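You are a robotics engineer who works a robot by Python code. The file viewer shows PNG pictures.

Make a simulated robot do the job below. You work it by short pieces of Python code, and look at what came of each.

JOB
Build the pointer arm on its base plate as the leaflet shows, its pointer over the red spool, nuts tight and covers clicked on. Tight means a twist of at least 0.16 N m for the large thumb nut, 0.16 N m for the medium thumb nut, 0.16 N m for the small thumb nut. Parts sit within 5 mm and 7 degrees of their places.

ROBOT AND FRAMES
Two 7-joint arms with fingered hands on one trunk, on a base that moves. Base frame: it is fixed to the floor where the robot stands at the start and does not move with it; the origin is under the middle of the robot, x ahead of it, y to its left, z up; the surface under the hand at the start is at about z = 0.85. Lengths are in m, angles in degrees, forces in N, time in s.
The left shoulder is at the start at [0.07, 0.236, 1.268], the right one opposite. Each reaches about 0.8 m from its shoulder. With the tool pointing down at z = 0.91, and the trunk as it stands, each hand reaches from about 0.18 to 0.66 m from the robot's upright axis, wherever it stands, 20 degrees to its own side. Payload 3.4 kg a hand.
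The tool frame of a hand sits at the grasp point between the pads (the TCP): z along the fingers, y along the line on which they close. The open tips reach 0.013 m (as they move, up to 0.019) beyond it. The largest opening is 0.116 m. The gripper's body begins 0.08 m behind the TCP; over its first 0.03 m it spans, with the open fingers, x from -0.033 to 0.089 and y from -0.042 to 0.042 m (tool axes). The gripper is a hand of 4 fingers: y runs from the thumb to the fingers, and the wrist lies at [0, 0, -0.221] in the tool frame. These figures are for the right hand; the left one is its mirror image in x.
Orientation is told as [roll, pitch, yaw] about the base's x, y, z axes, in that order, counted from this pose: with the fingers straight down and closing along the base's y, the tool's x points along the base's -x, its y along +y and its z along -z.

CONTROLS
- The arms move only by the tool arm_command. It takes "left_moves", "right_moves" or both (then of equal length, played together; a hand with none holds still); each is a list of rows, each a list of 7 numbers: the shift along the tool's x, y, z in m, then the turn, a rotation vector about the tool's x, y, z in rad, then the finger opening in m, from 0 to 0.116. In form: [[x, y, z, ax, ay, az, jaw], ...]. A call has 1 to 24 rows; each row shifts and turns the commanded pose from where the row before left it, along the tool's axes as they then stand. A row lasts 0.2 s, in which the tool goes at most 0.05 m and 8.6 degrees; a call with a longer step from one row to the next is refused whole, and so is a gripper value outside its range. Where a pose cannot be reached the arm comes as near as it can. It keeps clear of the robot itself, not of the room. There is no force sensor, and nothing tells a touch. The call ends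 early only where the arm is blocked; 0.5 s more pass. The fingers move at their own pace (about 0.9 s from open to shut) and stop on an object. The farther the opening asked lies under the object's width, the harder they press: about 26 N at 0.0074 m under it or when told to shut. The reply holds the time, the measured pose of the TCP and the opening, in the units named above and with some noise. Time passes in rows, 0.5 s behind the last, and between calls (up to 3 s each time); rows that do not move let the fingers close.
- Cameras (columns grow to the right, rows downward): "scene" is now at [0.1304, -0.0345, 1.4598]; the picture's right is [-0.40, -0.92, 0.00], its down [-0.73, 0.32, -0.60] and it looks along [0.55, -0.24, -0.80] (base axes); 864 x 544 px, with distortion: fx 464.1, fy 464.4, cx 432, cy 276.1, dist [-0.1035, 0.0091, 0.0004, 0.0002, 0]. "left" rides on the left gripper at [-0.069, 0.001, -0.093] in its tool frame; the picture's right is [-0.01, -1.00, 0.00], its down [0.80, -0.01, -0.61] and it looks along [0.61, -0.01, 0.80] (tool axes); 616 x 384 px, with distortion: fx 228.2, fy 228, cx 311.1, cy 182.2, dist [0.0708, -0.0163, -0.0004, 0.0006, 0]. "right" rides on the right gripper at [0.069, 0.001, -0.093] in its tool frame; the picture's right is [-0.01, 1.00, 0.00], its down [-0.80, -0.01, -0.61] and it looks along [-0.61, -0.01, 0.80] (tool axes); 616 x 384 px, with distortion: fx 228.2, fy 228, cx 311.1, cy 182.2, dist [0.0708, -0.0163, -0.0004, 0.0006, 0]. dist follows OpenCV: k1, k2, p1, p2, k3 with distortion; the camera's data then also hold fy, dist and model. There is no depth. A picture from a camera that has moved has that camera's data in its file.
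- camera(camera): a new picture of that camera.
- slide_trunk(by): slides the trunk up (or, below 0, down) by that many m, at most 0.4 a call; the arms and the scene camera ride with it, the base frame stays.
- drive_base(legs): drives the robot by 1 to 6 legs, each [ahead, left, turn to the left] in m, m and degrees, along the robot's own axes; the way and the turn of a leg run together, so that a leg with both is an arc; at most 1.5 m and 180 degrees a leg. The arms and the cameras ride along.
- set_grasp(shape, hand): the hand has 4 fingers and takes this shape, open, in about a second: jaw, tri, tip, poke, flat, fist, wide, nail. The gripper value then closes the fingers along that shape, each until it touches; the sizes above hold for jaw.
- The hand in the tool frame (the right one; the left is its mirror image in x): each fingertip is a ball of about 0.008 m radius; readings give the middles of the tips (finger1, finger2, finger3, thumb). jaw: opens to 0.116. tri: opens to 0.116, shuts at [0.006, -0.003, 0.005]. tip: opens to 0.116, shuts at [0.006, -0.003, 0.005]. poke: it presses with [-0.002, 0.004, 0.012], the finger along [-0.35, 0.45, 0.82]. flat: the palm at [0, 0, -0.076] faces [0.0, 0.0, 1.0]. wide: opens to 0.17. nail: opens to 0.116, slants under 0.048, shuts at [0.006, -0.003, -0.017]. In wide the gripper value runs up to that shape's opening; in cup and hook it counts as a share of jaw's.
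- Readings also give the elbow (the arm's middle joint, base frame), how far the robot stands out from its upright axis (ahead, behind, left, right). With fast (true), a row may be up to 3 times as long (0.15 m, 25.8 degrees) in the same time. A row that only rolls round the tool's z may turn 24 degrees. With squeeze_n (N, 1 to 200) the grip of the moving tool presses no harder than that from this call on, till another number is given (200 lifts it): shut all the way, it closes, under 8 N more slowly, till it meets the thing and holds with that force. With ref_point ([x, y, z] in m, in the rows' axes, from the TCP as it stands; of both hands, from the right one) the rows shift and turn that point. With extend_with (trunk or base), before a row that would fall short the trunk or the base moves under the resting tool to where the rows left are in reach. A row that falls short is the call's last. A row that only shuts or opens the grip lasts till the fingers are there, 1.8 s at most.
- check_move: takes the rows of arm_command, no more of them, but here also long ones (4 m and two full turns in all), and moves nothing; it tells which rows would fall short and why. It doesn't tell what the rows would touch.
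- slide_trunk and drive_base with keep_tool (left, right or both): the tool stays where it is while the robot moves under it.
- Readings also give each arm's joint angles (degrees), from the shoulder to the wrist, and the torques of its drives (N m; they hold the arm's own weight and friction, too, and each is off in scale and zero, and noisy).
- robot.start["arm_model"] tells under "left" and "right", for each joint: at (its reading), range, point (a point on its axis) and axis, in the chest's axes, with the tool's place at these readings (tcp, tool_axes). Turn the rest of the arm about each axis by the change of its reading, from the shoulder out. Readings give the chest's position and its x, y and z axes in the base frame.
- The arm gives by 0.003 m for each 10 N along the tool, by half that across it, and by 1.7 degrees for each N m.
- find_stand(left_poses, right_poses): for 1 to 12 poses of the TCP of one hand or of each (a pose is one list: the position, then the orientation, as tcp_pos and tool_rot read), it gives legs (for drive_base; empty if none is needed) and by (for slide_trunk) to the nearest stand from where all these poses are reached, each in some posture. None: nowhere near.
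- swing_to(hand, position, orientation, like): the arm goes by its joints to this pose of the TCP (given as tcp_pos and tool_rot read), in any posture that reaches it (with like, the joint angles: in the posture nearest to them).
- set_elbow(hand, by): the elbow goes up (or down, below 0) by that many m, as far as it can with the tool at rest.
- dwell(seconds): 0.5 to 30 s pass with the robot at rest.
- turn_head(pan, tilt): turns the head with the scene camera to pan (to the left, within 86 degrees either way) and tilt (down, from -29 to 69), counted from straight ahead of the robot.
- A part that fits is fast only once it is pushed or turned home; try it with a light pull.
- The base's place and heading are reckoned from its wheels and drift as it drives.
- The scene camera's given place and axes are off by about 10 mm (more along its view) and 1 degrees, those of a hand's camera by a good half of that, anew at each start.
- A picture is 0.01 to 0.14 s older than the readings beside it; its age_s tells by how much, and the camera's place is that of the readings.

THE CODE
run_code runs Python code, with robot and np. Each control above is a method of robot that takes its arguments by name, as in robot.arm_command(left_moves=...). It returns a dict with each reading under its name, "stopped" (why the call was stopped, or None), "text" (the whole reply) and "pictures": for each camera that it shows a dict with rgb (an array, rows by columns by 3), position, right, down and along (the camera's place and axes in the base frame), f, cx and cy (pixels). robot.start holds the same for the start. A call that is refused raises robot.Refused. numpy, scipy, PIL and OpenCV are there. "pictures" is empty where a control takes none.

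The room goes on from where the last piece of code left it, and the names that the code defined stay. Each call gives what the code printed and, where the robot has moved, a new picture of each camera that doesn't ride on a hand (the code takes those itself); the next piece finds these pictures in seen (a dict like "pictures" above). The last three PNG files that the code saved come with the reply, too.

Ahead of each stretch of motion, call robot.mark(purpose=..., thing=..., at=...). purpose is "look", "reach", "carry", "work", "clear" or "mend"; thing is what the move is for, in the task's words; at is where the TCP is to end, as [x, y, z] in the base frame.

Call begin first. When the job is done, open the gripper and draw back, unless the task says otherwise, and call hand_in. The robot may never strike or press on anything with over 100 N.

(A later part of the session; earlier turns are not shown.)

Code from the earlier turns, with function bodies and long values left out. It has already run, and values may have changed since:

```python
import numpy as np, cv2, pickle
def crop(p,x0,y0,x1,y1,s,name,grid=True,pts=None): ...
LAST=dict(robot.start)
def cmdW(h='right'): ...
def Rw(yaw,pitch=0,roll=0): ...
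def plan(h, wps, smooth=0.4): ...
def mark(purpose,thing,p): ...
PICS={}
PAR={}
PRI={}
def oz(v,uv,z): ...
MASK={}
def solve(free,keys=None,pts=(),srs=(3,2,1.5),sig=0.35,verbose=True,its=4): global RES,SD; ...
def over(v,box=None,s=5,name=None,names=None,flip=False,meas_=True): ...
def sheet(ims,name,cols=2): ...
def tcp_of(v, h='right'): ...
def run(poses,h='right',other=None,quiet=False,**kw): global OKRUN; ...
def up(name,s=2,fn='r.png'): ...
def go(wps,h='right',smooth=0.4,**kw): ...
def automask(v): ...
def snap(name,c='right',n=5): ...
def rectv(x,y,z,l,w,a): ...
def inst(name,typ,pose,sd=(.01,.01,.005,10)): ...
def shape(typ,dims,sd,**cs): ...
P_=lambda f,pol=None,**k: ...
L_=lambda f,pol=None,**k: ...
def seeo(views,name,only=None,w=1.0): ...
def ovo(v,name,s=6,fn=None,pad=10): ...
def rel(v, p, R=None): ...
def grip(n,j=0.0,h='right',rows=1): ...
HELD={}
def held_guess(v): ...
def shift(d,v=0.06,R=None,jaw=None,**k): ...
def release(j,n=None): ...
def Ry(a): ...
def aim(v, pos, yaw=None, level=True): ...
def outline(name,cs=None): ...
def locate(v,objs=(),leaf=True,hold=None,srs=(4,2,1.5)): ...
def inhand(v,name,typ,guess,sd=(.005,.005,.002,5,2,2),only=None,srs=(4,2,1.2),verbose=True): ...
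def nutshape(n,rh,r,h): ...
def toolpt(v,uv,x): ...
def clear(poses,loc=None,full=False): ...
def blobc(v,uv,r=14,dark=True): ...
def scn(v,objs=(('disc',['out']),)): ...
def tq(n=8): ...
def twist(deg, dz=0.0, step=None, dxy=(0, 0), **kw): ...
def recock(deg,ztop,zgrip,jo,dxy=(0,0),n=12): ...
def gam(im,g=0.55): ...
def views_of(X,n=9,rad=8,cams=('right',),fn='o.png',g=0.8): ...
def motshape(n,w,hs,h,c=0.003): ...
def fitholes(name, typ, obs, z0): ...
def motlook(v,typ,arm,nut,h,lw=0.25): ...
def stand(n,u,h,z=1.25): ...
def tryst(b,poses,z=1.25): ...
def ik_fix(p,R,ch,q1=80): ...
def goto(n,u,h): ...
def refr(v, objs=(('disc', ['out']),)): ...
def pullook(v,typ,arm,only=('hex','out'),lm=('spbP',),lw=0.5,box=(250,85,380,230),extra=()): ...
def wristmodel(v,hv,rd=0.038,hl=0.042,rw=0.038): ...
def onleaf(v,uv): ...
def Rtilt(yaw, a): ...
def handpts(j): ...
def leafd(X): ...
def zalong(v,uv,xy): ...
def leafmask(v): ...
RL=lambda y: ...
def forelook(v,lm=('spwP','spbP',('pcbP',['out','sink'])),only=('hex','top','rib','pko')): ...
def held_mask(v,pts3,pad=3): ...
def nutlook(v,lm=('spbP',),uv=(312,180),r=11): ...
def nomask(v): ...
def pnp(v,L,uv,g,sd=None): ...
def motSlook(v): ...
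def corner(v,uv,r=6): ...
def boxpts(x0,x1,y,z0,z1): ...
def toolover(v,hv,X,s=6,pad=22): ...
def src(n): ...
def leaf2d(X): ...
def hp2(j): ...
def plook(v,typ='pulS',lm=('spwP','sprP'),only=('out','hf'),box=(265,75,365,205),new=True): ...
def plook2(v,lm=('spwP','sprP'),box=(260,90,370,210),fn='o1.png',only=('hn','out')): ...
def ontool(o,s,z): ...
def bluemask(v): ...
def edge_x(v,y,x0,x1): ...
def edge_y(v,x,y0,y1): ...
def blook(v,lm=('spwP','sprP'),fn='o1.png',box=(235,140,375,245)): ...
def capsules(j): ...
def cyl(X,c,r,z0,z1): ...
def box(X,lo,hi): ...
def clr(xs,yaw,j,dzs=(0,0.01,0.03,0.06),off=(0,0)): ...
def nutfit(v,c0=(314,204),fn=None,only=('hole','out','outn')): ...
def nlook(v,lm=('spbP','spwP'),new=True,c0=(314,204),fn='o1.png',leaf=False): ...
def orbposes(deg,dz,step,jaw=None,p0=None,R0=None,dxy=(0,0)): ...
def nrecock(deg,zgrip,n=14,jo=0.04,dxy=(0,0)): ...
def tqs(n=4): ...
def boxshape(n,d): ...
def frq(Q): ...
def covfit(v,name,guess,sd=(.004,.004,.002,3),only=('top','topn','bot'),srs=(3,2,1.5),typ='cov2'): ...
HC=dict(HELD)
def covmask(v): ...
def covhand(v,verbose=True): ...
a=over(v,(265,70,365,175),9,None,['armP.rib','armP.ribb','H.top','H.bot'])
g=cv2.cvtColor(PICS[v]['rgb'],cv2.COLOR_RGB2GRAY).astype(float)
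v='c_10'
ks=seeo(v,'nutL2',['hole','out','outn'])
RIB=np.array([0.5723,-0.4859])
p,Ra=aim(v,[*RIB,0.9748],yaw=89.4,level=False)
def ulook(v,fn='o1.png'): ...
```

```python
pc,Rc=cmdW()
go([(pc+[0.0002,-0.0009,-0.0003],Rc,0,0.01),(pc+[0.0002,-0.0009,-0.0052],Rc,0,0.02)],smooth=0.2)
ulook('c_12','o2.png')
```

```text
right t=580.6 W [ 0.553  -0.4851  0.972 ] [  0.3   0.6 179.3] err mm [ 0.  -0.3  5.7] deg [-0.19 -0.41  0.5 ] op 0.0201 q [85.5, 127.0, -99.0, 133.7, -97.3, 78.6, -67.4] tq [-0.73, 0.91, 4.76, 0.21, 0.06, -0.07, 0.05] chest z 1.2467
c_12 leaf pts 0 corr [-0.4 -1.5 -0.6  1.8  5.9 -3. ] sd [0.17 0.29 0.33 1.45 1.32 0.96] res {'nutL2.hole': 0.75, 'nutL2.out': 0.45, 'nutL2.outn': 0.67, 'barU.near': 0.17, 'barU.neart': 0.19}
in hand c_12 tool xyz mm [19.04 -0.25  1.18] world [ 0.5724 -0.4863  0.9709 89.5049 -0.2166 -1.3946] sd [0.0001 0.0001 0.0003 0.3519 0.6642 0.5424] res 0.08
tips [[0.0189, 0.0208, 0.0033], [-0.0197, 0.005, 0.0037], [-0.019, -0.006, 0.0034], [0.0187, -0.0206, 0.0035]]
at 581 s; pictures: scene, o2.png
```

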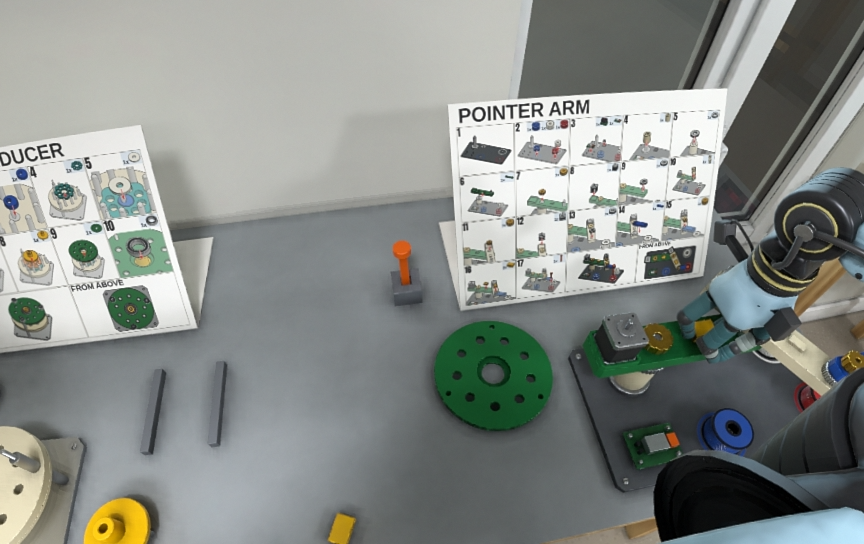

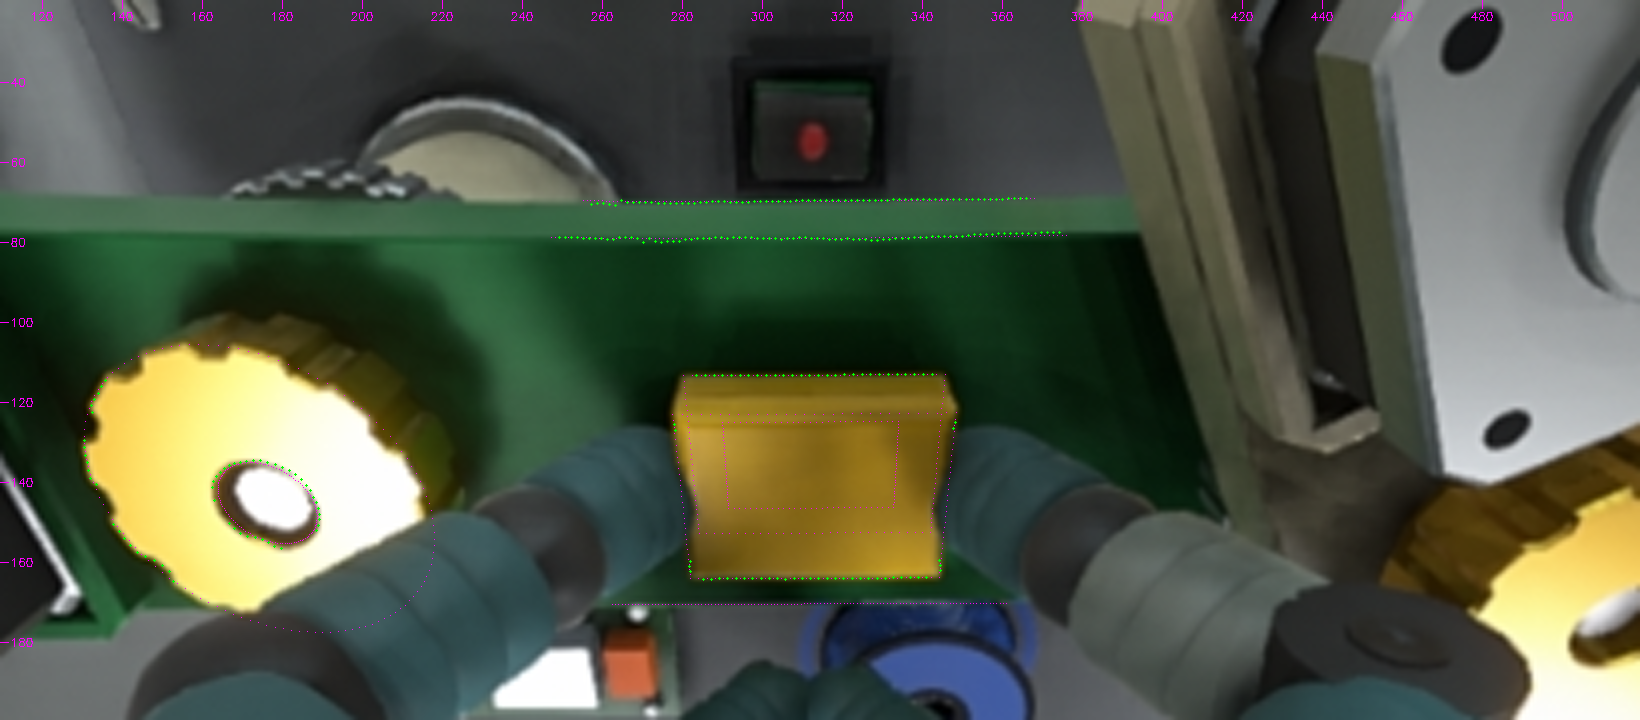

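```python
mark('work','yellow cover',cmdW()[0]+[0,0,0.001])
shift([0,0.0002,-0.004],0.015)
ulook('c_13','o1.png')
```

```text
right t=581.4 W [ 0.5507 -0.4851  0.9676] [  0.3   0.6 179.3] err mm [-2.3 -0.6  5.3] deg [-0.19 -0.41  0.5 ] op 0.0202 q [85.2, 126.8, -99.6, 133.6, -97.8, 77.8, -67.2] tq [-0.73, -0.1, 4.35, -0.01, 0.1, -0.06, 0.12] chest z 1.2467
c_13 leaf pts 0 corr [ 1.4 -2.7 -0.7  1.3  6.  -4.8] sd [0.17 0.29 0.32 1.45 1.32 0.97] res {'nutL2.hole': 0.55, 'nutL2.out': 0.66, 'nutL2.outn': 0.93, 'barU.near': 0.12, 'barU.neart': 0.25}
in hand c_13 tool xyz mm [19.12 -0.26  1.11] world [ 0.5721 -0.4861  0.9675 89.0913  0.0432 -1.0332] sd [0.0001 0.0001 0.0003 0.3452 0.6821 0.4636] res 0.06
tips [[0.0189, 0.0208, 0.0033], [-0.0197, 0.005, 0.0037], [-0.019, -0.006, 0.0034], [0.0198, -0.0212, 0.0033]]
at 581 s; pictures: scene, o1.png
```

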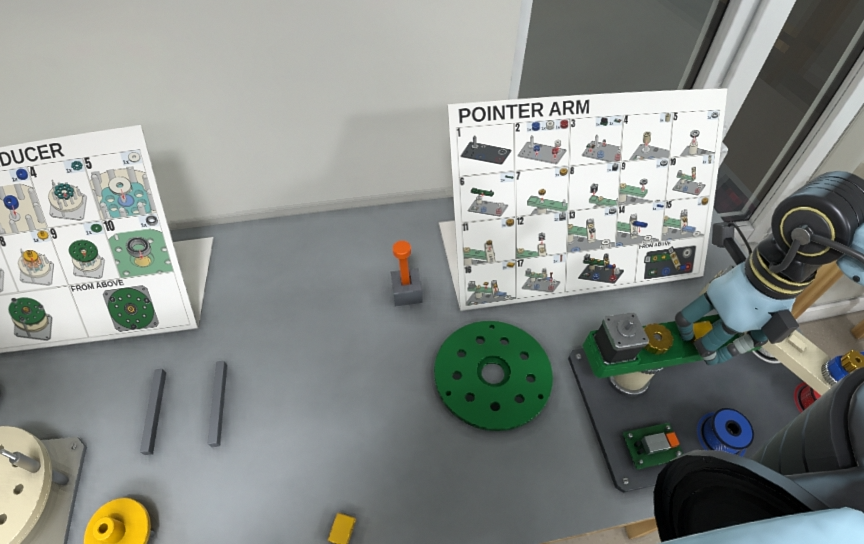

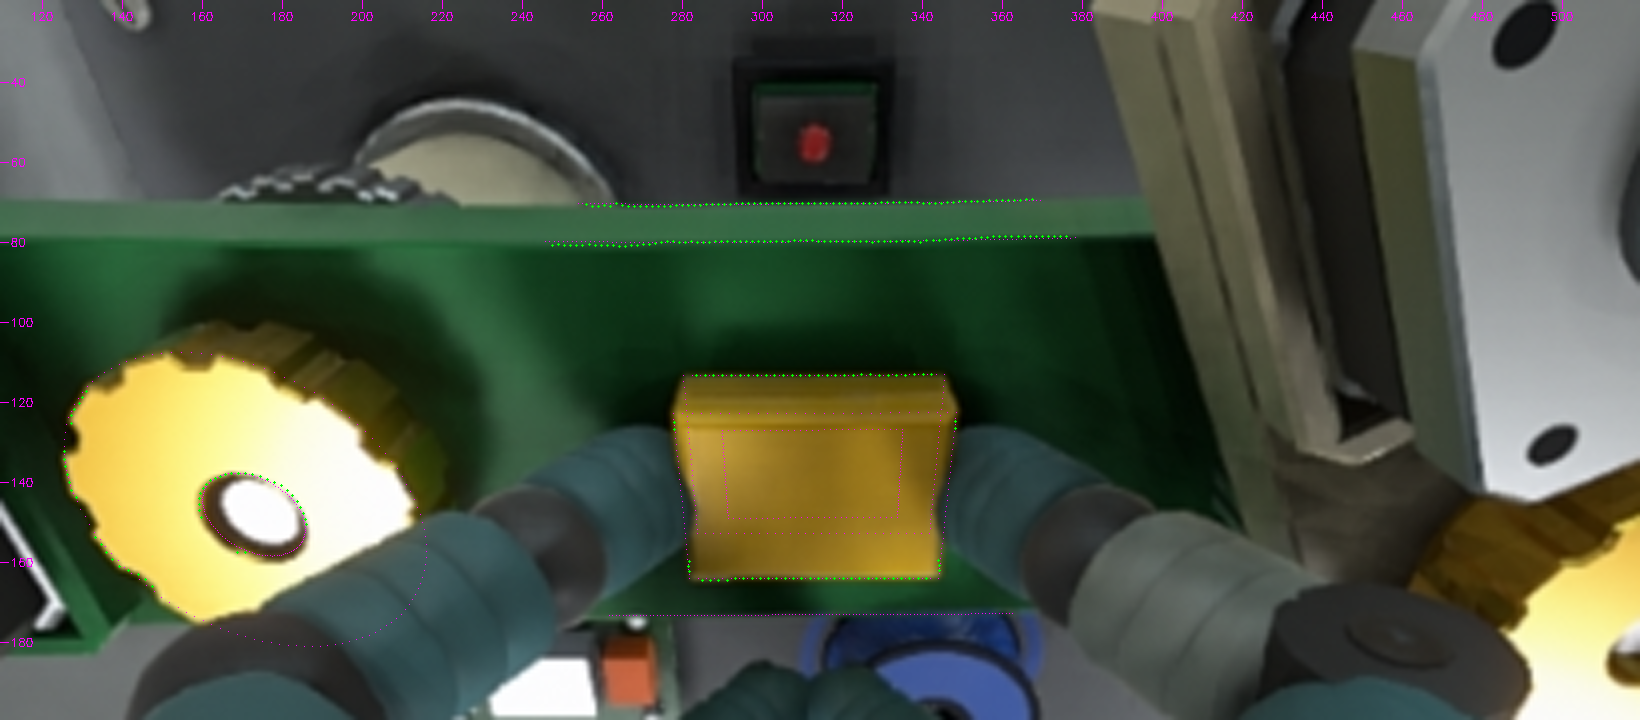

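```python
pc,Rc=cmdW()
run([(pc+[0,0,-z],Rc,0) for z in (0.0,0.0015,0.003,0.0045,0.006)],squeeze_n=30)
ulook('c_14','o2.png')
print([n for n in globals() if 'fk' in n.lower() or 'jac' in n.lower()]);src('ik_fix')
```

```text
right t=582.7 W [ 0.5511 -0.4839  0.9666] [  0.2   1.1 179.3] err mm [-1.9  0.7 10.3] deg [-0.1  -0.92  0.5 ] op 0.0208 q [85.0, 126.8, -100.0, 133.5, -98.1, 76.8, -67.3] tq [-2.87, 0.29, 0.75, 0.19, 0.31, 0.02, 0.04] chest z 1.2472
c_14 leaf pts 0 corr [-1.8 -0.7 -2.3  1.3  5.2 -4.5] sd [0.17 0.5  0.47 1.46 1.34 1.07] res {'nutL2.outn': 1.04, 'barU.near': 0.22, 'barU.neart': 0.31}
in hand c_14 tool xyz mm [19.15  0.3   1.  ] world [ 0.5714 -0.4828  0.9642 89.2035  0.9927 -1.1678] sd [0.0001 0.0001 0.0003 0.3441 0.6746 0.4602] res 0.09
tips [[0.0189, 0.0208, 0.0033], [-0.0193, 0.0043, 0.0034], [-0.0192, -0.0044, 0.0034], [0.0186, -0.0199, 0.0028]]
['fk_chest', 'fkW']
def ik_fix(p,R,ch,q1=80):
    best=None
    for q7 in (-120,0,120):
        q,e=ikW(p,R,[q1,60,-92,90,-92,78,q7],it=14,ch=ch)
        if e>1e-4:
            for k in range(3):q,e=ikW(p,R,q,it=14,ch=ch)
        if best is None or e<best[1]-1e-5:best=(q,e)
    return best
at 583 s; pictures: scene, o2.png
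```

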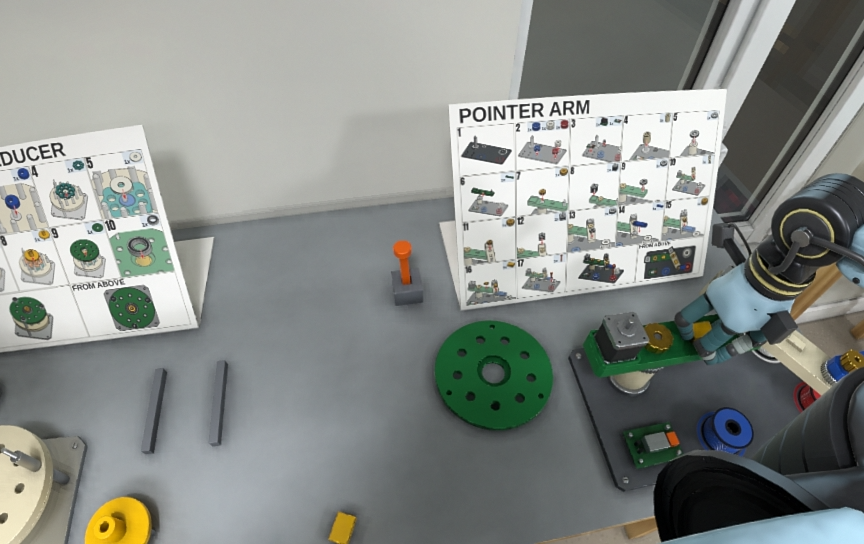

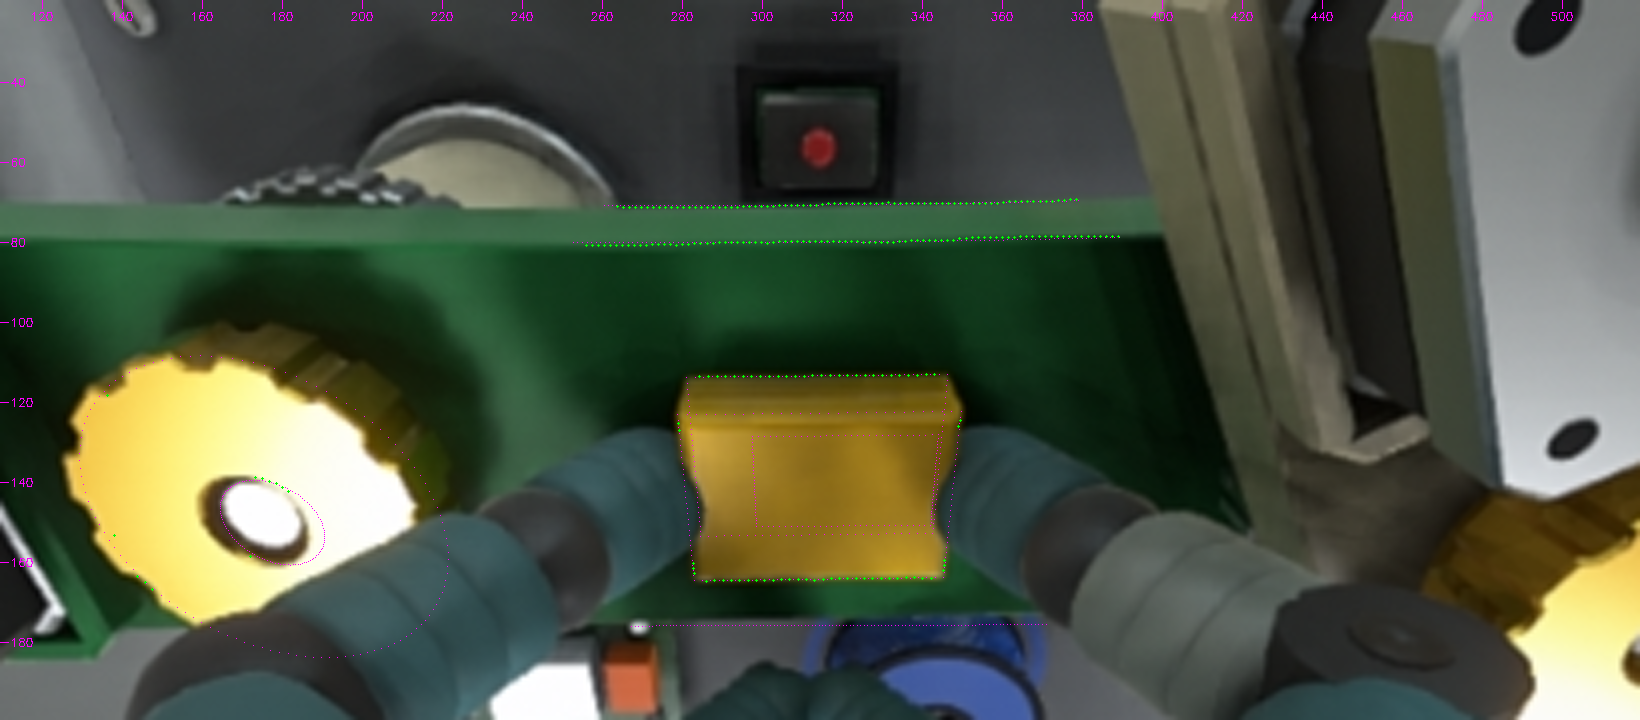

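```python
pc,Rc=cmdW()
run([(pc+[0,0,z],Rc,0) for z in (0.003,0.006,0.008,0.009)])
v='c_15';snap(v)
def track(v0,v1,box):
    a=cv2.cvtColor(PICS[v0]['rgb'],cv2.COLOR_RGB2GRAY).astype(np.float32);b=cv2.cvtColor(PICS[v1]['rgb'],cv2.COLOR_RGB2GRAY).astype(np.float32);x0,y0,x1,y1=box;S=9
    M=cv2.matchTemplate(b[y0-S:y1+S,x0-S:x1+S],a[y0:y1,x0:x1],cv2.TM_CCOEFF_NORMED);iy,ix=np.unravel_index(M.argmax(),M.shape)
    if min(ix,iy)==0 or max(ix,iy)==2*S:return np.array([ix-S,iy-S],float)
    m=M[iy-1:iy+2,ix-1:ix+2];return np.array([ix-S+(m[1,0]-m[1,2])/2/(m[1,0]+m[1,2]-2*m[1,1]),iy-S+(m[0,1]-m[2,1])/2/(m[0,1]+m[2,1]-2*m[1,1])]).round(2)
for v1 in ('c_12','c_14','c_15'):
    print(v1,'nut',track('c_13',v1,(155,135,190,163)),'cover',track('c_13',v1,(274,108,352,128)),'motor hole',track('c_13',v1,(485,120,510,142)),'switch',track('c_13',v1,(295,36,332,64)))
sheet([crop(PICS[v],110,20,520,200,4,None) for v in ('c_13','c_15')],'o1.png',1)
```

```text
right t=583.9 W [ 0.5516 -0.4845  0.9673] [  0.1   0.3 179.3] err mm [-1.4  0.1  2. ] deg [ 0.01 -0.12  0.5 ] op 0.0205 q [84.7, 126.6, -99.3, 133.6, -97.5, 77.7, -67.2] tq [0.32, 0.88, 7.15, 0.2, -0.2, -0.12, 0.14] chest z 1.247
c_12 nut [ 3.21 -3.51] cover [-0.1  -0.28] motor hole [-9. -5.] switch [-0.63 -0.38]
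c_14 nut [0.33 0.61] cover [1.15 0.2 ] motor hole [ 4.9  -1.29] switch [1.09 0.62]
c_15 nut [0.39 0.26] cover [ 0.18 -0.04] motor hole [2.12 0.37] switch [ 0.66 -0.28]
at 584 s; pictures: scene, o1.png
```

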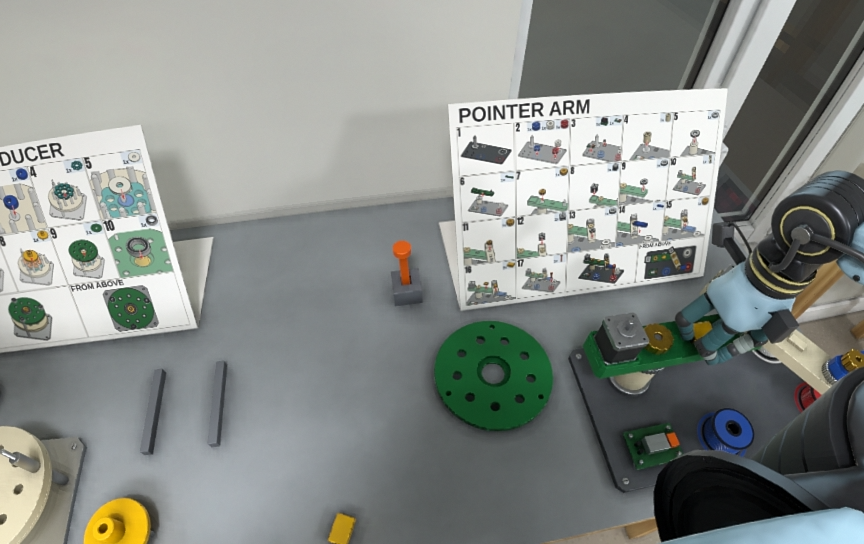

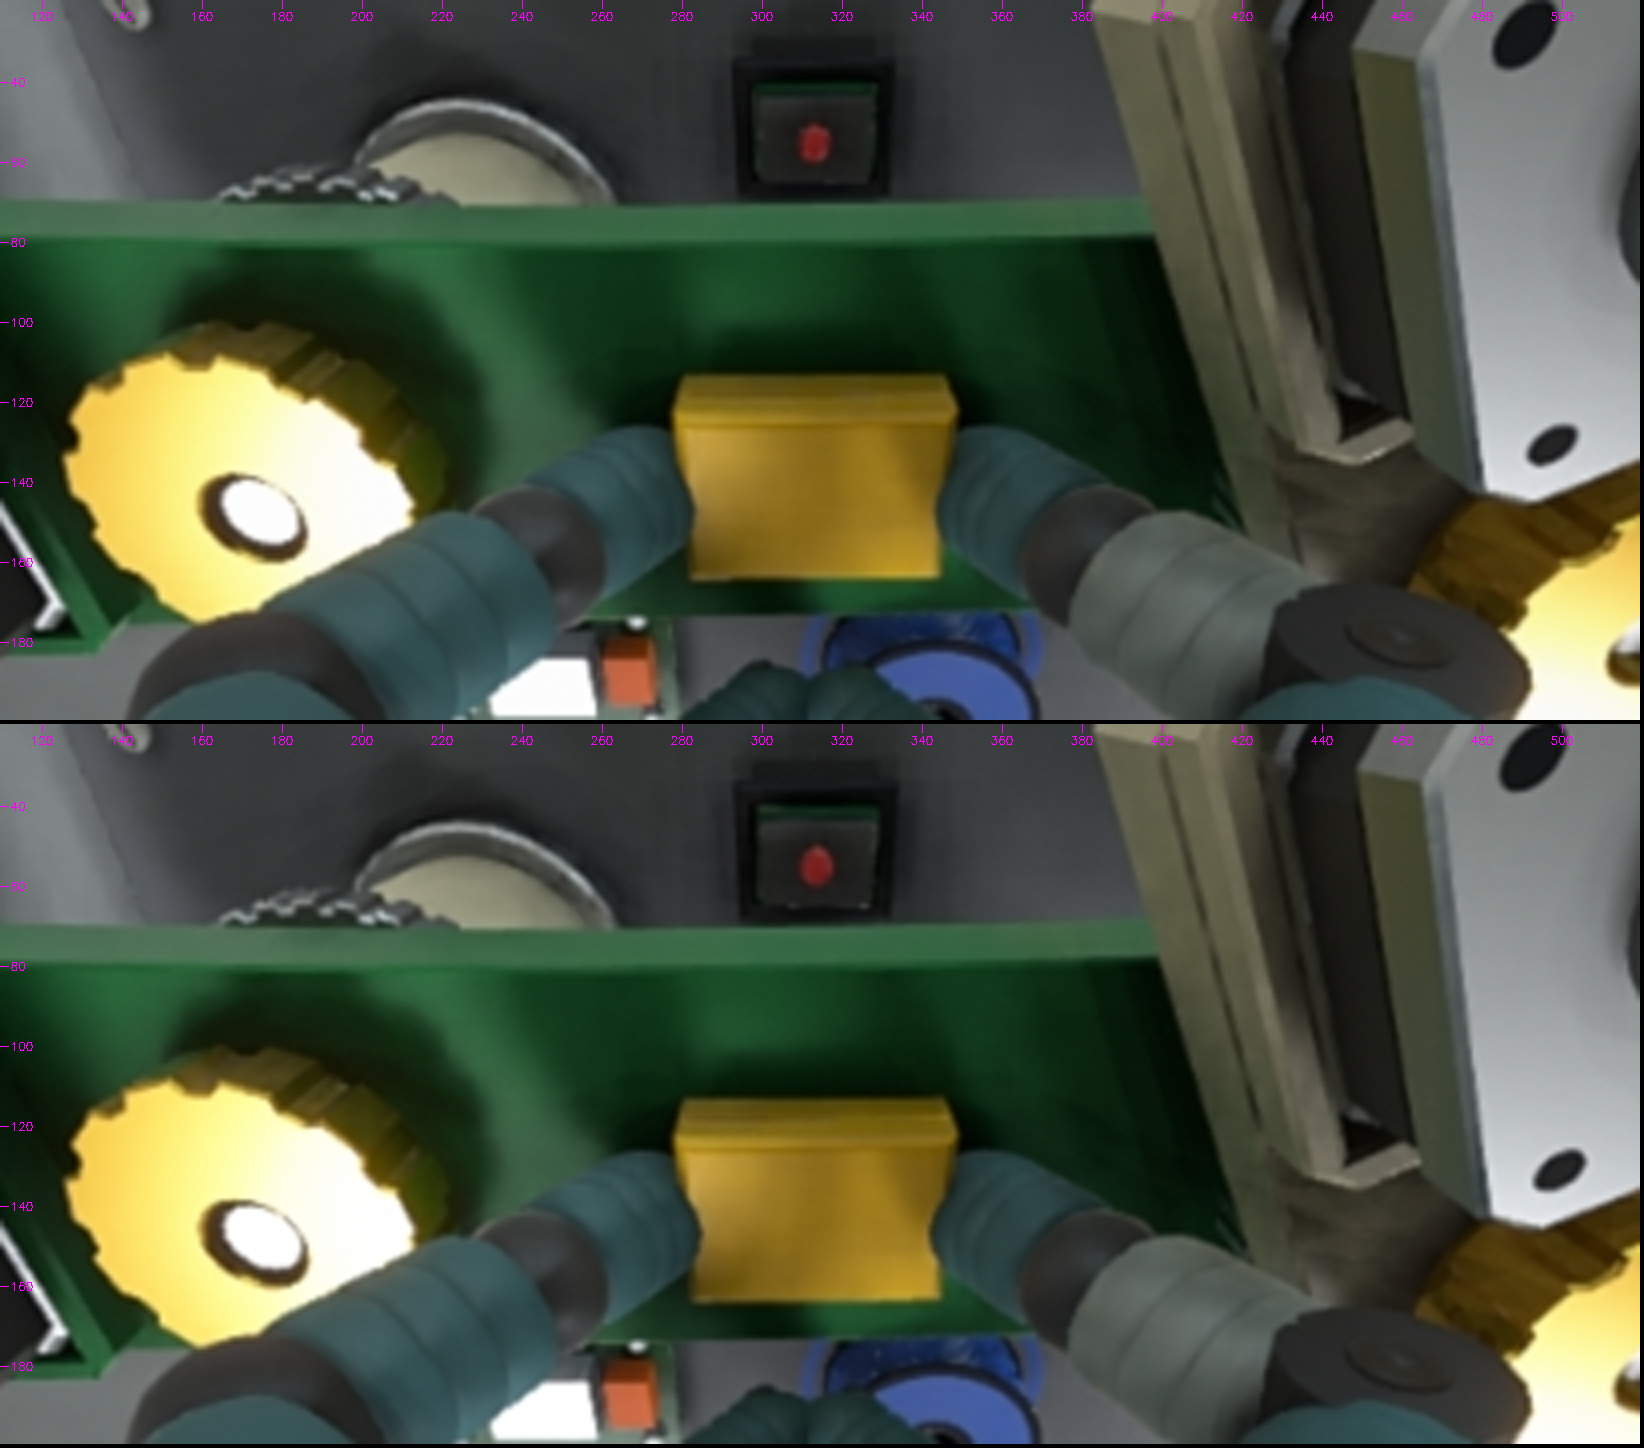

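```python
mark('clear','yellow cover',[0.553,-0.485,1.045])
shift([0,0,-0.0026],0.03,quiet=True)
release(0.038,n=16)
pc,Rc=cmdW()
go([(pc+[0,0,0.03],Rc,0.038,0.1),(pc+[0.003,0.003,0.07],Rc,0.036,0.2)],smooth=0.2)
v='c_16';snap(v)
scn('S47')
Q=oz('S47',np.array([[337,512.5],[355,516],[347,543.5],[328.5,539.5]]),0.8615);print(frq(Q))
crop(PICS['S47'],310,495,375,544,10,'p1.png')
up(v,2,'o2.png')
```

```text
right t=587.4 W [ 0.5547 -0.481   1.0382] [  0.2   0.6 179.3] err mm [-1.3  0.5  5.5] deg [-0.09 -0.42  0.5 ] op 0.0365 q [87.9, 127.8, -86.1, 135.0, -88.0, 90.2, -67.4] tq [-0.4, -0.29, 5.63, -0.83, 0.19, 0.11, 0.11] chest z 1.2482
([np.float64(0.44744149675845546), np.float64(-0.0157053185576072), np.float64(0.8615), np.float64(157.6094866647529)], [np.float64(0.030657196745417295), np.float64(0.021803149744251054)])
at 587 s; pictures: scene, p1.png, o2.png
```

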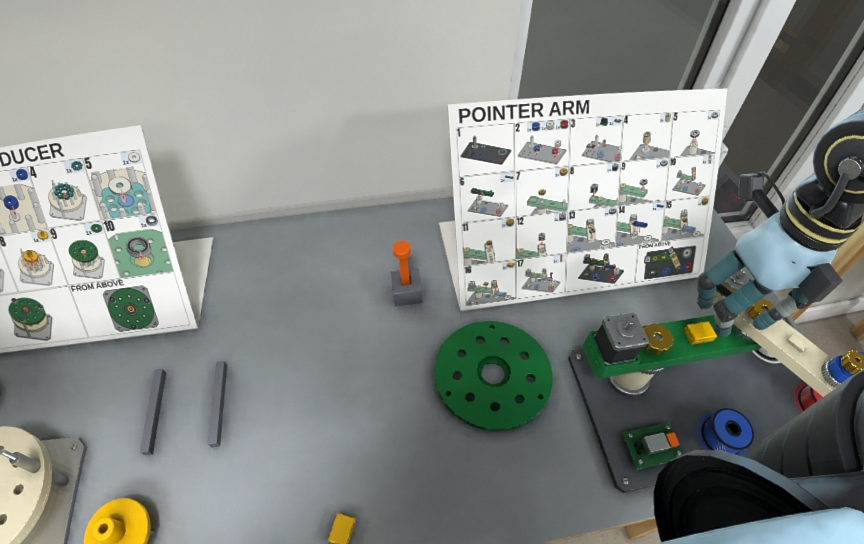

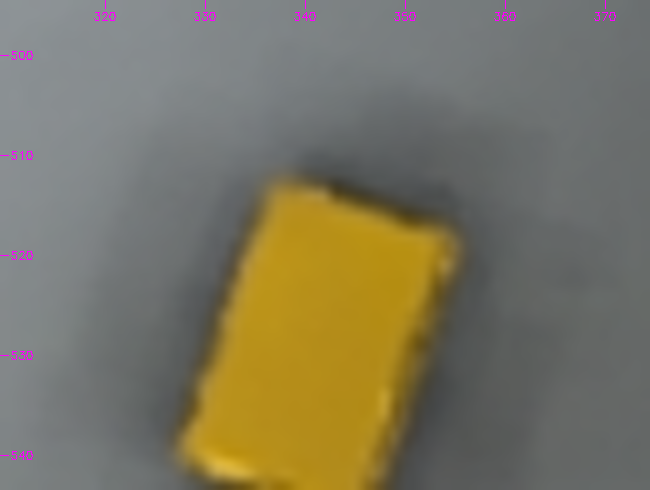

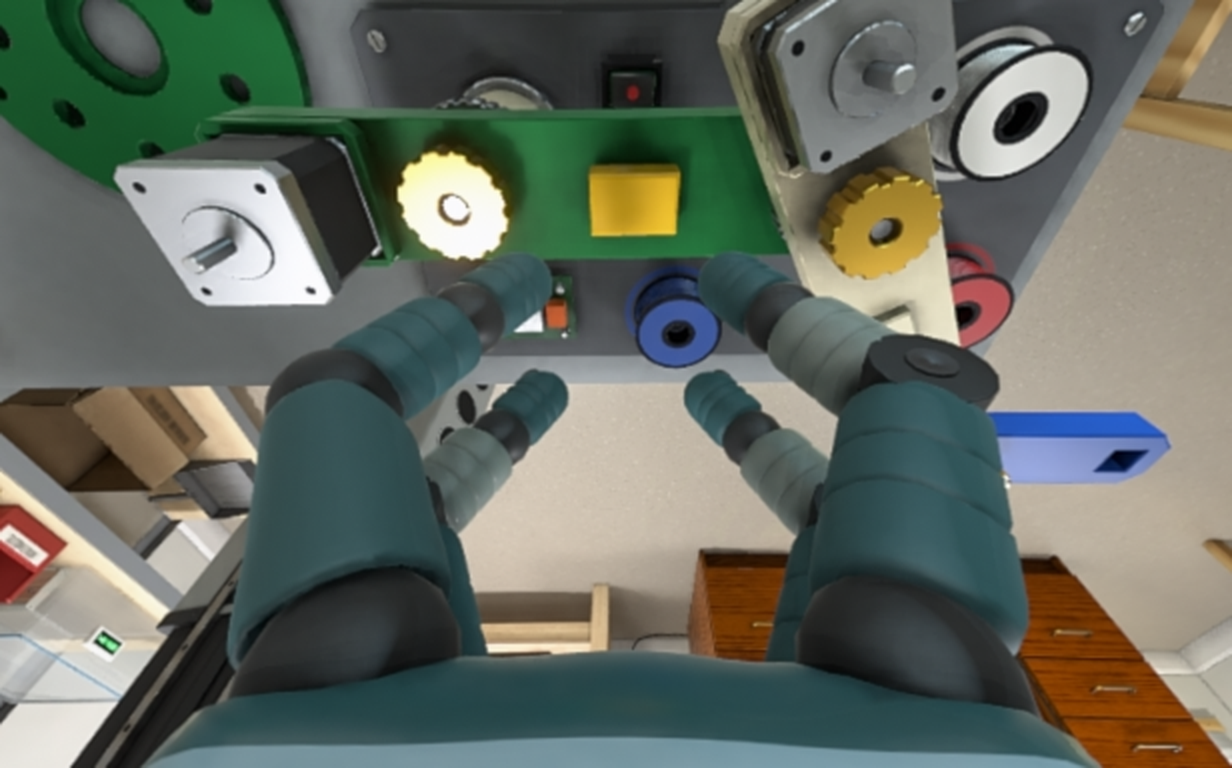

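```python
c1=np.array([0.4475,-0.014,0.8615,155.5]);Rg=Rw(c1[3]);CP=np.array([0.009,0,0])
tg=c1[:3]-Rg@CP
wps=[((0.585,-0.43,1.05),Rw(176),0.034,0.22),((0.60,-0.32,1.05),Rw(171),0.034,0.245),((0.575,-0.16,1.01),Rw(163),0.034,0.245),((tg[0]+0.02,tg[1]-0.015,0.935),Rg,0.034,0.245),((tg[0],tg[1],0.888),Rg,0.034,0.14)]
P=plan('right',wps,0.4);print(len(P));clear(P);C=capsules(0.034)
print([round(float((cyl(C[:,:3]@R.T+p,np.array([.573,-.365]),.03,.85,1.023)-C[:,3]).min()),3) for p,R,j in P])
mark('reach','yellow cover',tg)
go(wps)
v='c_17';snap(v);up(v,2,'o1.png')
covfit(v,'cC',c1,srs=(8,5,3,2,1.5));ovo(v,'cC',10,'p1.png')
```

```text
15
min leaf 0.165 wall 0.296
[0.043, 0.021, 0.013, 0.014, 0.01, 0.044, 0.077, 0.112, 0.148, 0.186, 0.224, 0.251, 0.268, 0.275, 0.278]
right t=591.1 W [ 0.4348 -0.0115  0.8916] [ -0.2   0.7 155.9] err mm [-4.5 -1.2  3.6] deg [-0.11 -0.72  0.4 ] op 0.0345 q [70.1, 12.0, -103.1, 121.5, -116.3, 86.6, 61.5] tq [8.21, -1.04, 5.36, 2.01, 0.01, 0.02, 0.04] chest z 1.2448
c_17 cC [  0.4465  -0.0136   0.8602 155.253 ] sd [0.0002 0.0001 0.0004 0.3443] tool [ 9.3 -1.  31.8] tcp [ 0.4372 -0.0107  0.8918] [ -0.3   0.8 156. ]
at 591 s; pictures: scene, o1.png, p1.png
```

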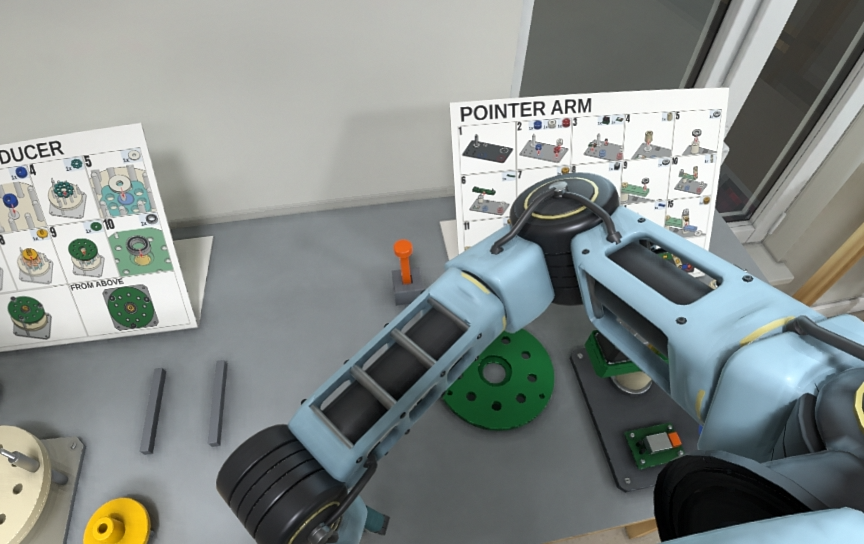

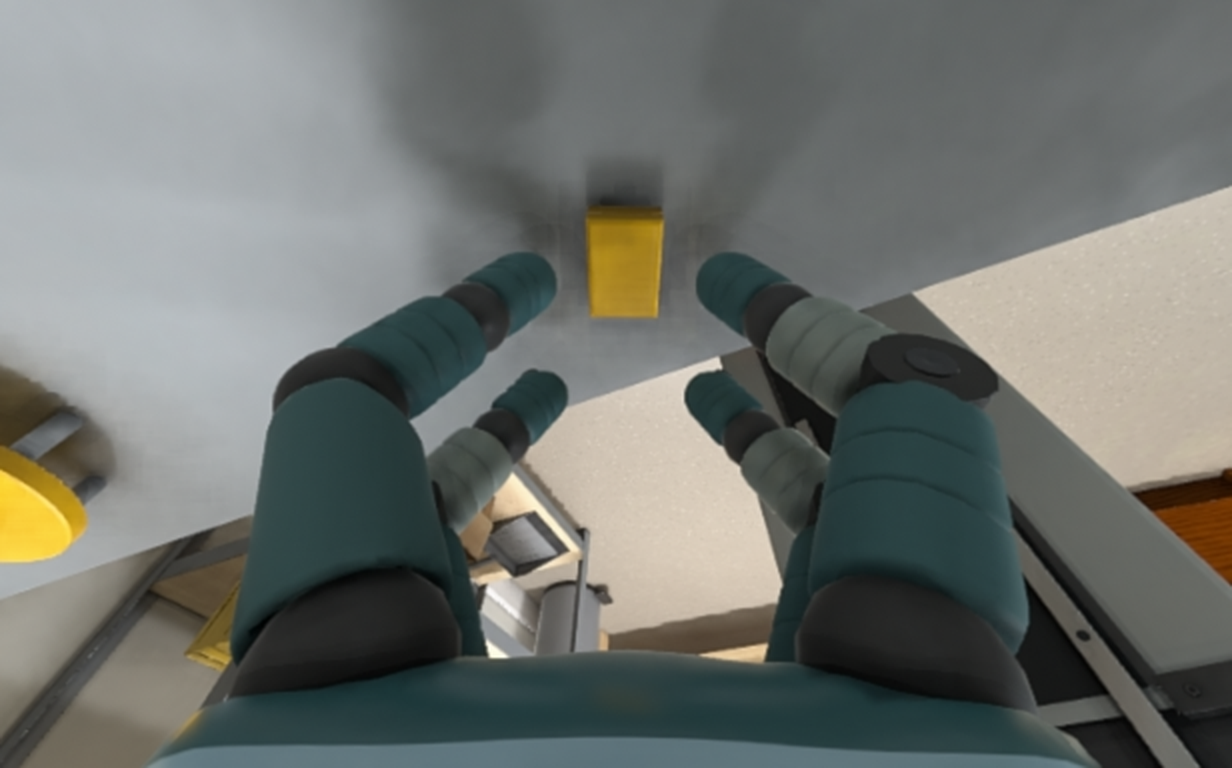

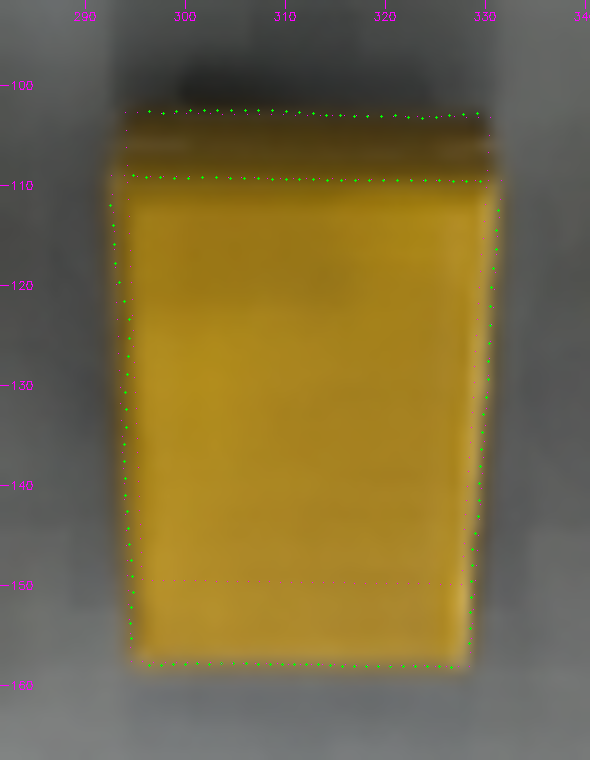

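```python
inst('ribF','rib',[0.5245,-0.5878,0.9825,28.8],sd=(.003,.003,.002,2))
vs=['y4','y5','u10','x7','y20']
for v in vs:automask(v)
ks=seeo(vs,'ribF',['top']);solve(['o_ribF','d_rib'],keys=ks,srs=(3,2,1.5))
sheet([ovo(v,'ribF',9) for v in vs],'o2.png',3)
o=PAR['o_ribF'];print('to post',np.linalg.norm(o[:2]-[0.4745,-0.616]),'to elbow',np.linalg.norm(o[:2]-[0.5717,-0.562]))
```

```text
med|r| {'u10': 0.28, 'x7': 0.4, 'y20': 0.84, 'y4': 0.35, 'y5': 0.18}
o_ribF [ 0.5238 -0.5882  0.9798 28.5206] sd [0.     0.0001 0.0009 0.4514]
d_rib [0.022  0.0117 0.0043] sd [0.0001 0.0001 0.0009]
to post 0.05654506876052447 to elbow 0.05465026770385277
at 591 s; pictures: o2.png
```

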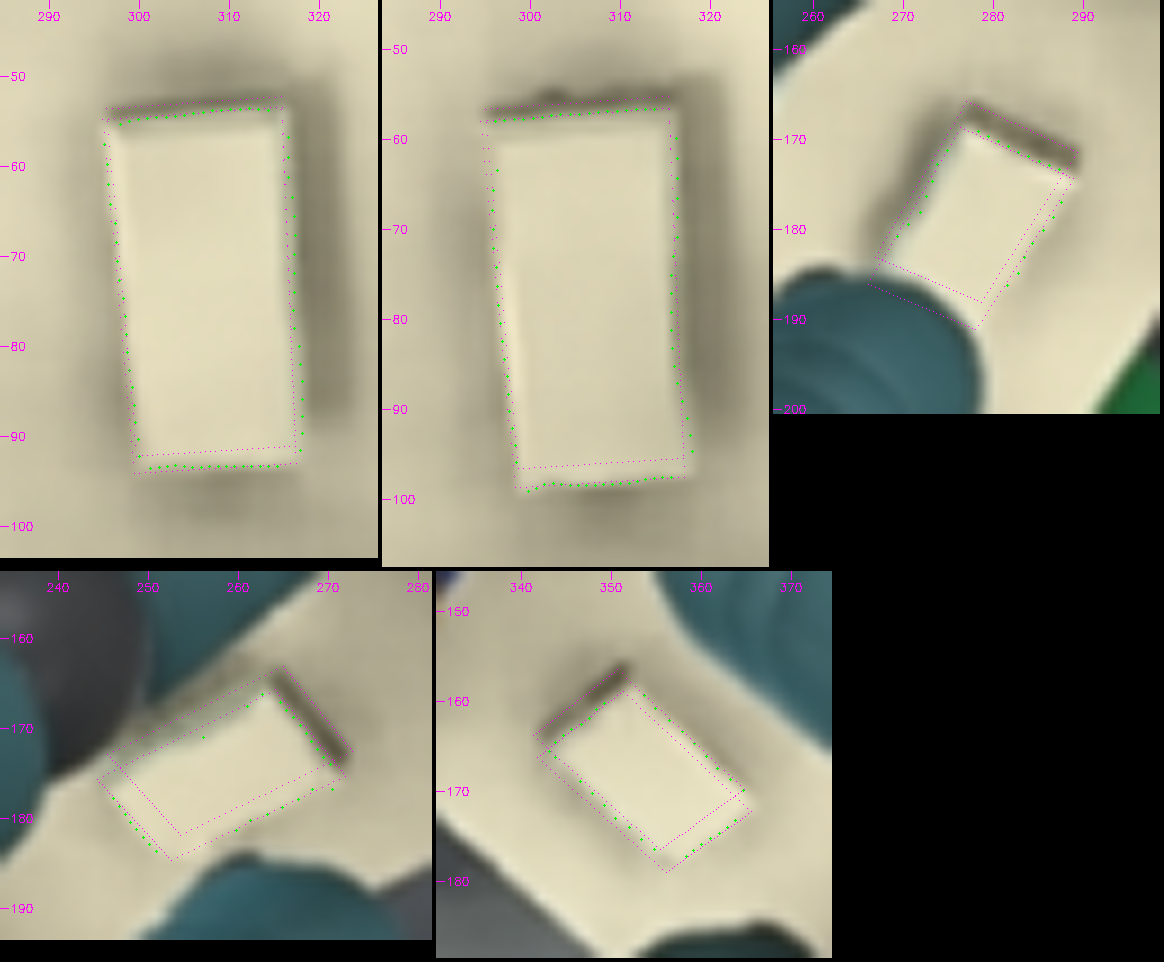

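```python
cC=PAR['o_cC'].copy();Rg=Rw(cC[3]);CP=np.array([0.0085,0,0])
p,Ra=rel('c_17',cC[:3]-Rg@CP+[0,0,0.005],Rg)
go([(p+[0,0,0.01],Ra,0.033,0.07),(p,Ra,0.032,0.04)],smooth=0.2)
v='c_18';snap(v);l=covfit(v,'cC2',cC,srs=(5,3,2,1.5));over(v,(250,100,380,220),7,'o1.png')
```

```text
right t=593.2 W [ 0.4384 -0.0114  0.8659] [  0.2  -0.2 155.1] err mm [-2.6 -1.8  4.5] deg [-0.18 -0.61  0.33] op 0.0327 q [67.7, 12.4, -105.6, 118.1, -118.8, 83.4, 59.9] tq [8.25, -1.33, 5.06, 2.33, 0.01, 0.01, 0.06] chest z 1.2448
c_18 cC2 [  0.4471  -0.0144   0.8615 154.9519] sd [0.0002 0.0001 0.0003 0.3654] tool [8.  0.6 3.2] tcp [ 0.4402 -0.0105  0.8647] [  0.1  -0.  155. ]
at 593 s; pictures: scene, o1.png
```

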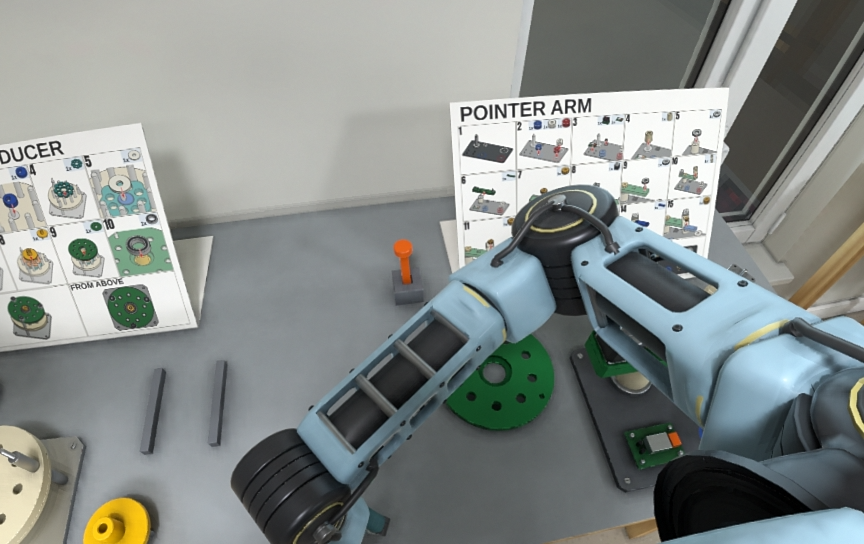

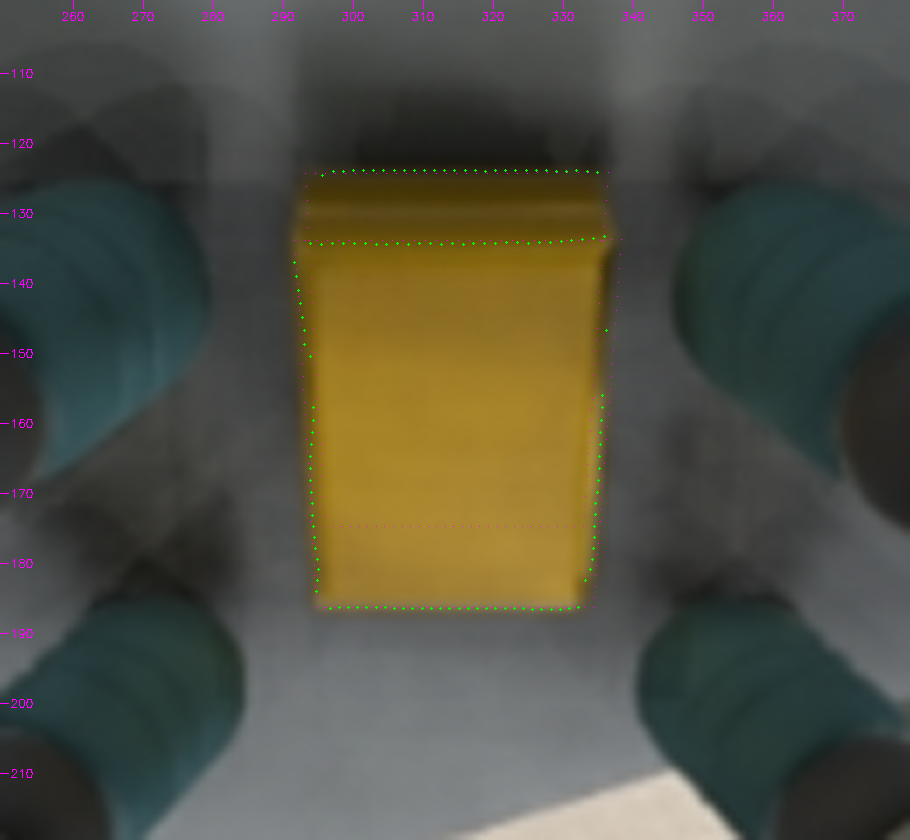

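```python
t,R=tcp_of('c_18')
shift(R@np.array([-0.0007,0.0005,0])+[0,0,-0.0016],0.03)
grip(16)
snap('c_19');covfit('c_19','cC3',PAR['o_cC2'])
mark('carry','yellow cover',[0.516,-0.592,0.994])
pc,Rc=cmdW()
run([(pc+[0,0,z],Rc,0) for z in (0.0015,0.003,0.003,0.006,0.012)])
v='c_20';snap(v);print(LAST['right_fingertips'])
sheet([gam(crop(PICS[v],255,100,375,220,7,None),0.7) for v in ('c_19','c_20')],'o2.png')
```

```text
right t=593.9 W [ 0.4371 -0.0103  0.8644] [  0.2  -0.2 155.1] err mm [-3.  -0.5  4.6] deg [-0.18 -0.61  0.33] op 0.0327 q [67.6, 12.2, -105.7, 118.1, -118.9, 83.4, 60.1] tq [8.0, -2.01, 5.14, 2.06, 0.05, 0.14, 0.14] chest z 1.2448
right t=595.4 W [ 0.4368 -0.0103  0.8644] [  0.2  -0.2 155.1] err mm [-3.3 -0.5  4.6] deg [-0.18 -0.61  0.33] op 0.0152 q [67.6, 12.2, -105.7, 118.1, -118.9, 83.4, 60.1] tq [8.48, -1.26, 5.38, 2.01, 0.09, 0.07, 0.08] chest z 1.2448
 tips [[0.019, 0.0194, 0.0042], [-0.0187, 0.0083, 0.005], [-0.0198, -0.0079, 0.0055], [0.0188, -0.0186, 0.004]]
c_19 cC3 [  0.4473  -0.0145   0.8637 154.9401] sd [0.0008 0.0002 0.0017 0.619 ] tool [10.   1.7  0.3] tcp [ 0.4389 -0.0088  0.864 ] [  0.1  -0.1 155.1]
right t=597.0 W [ 0.4378 -0.0119  0.8748] [  0.1  -0.2 155.1] err mm [-2.3 -2.1  3. ] deg [-0.09 -0.65  0.33] op 0.0129 q [68.5, 12.6, -104.5, 119.5, -117.7, 84.5, 60.5] tq [8.95, -1.07, 5.57, 2.23, 0.15, 0.18, 0.05] chest z 1.2448
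[[0.0192, 0.0153, 0.0042], [-0.0186, 0.0047, 0.0039], [-0.0188, -0.0045, 0.0034], [0.0188, -0.0169, 0.0035]]
at 597 s; pictures: scene, o2.png
```

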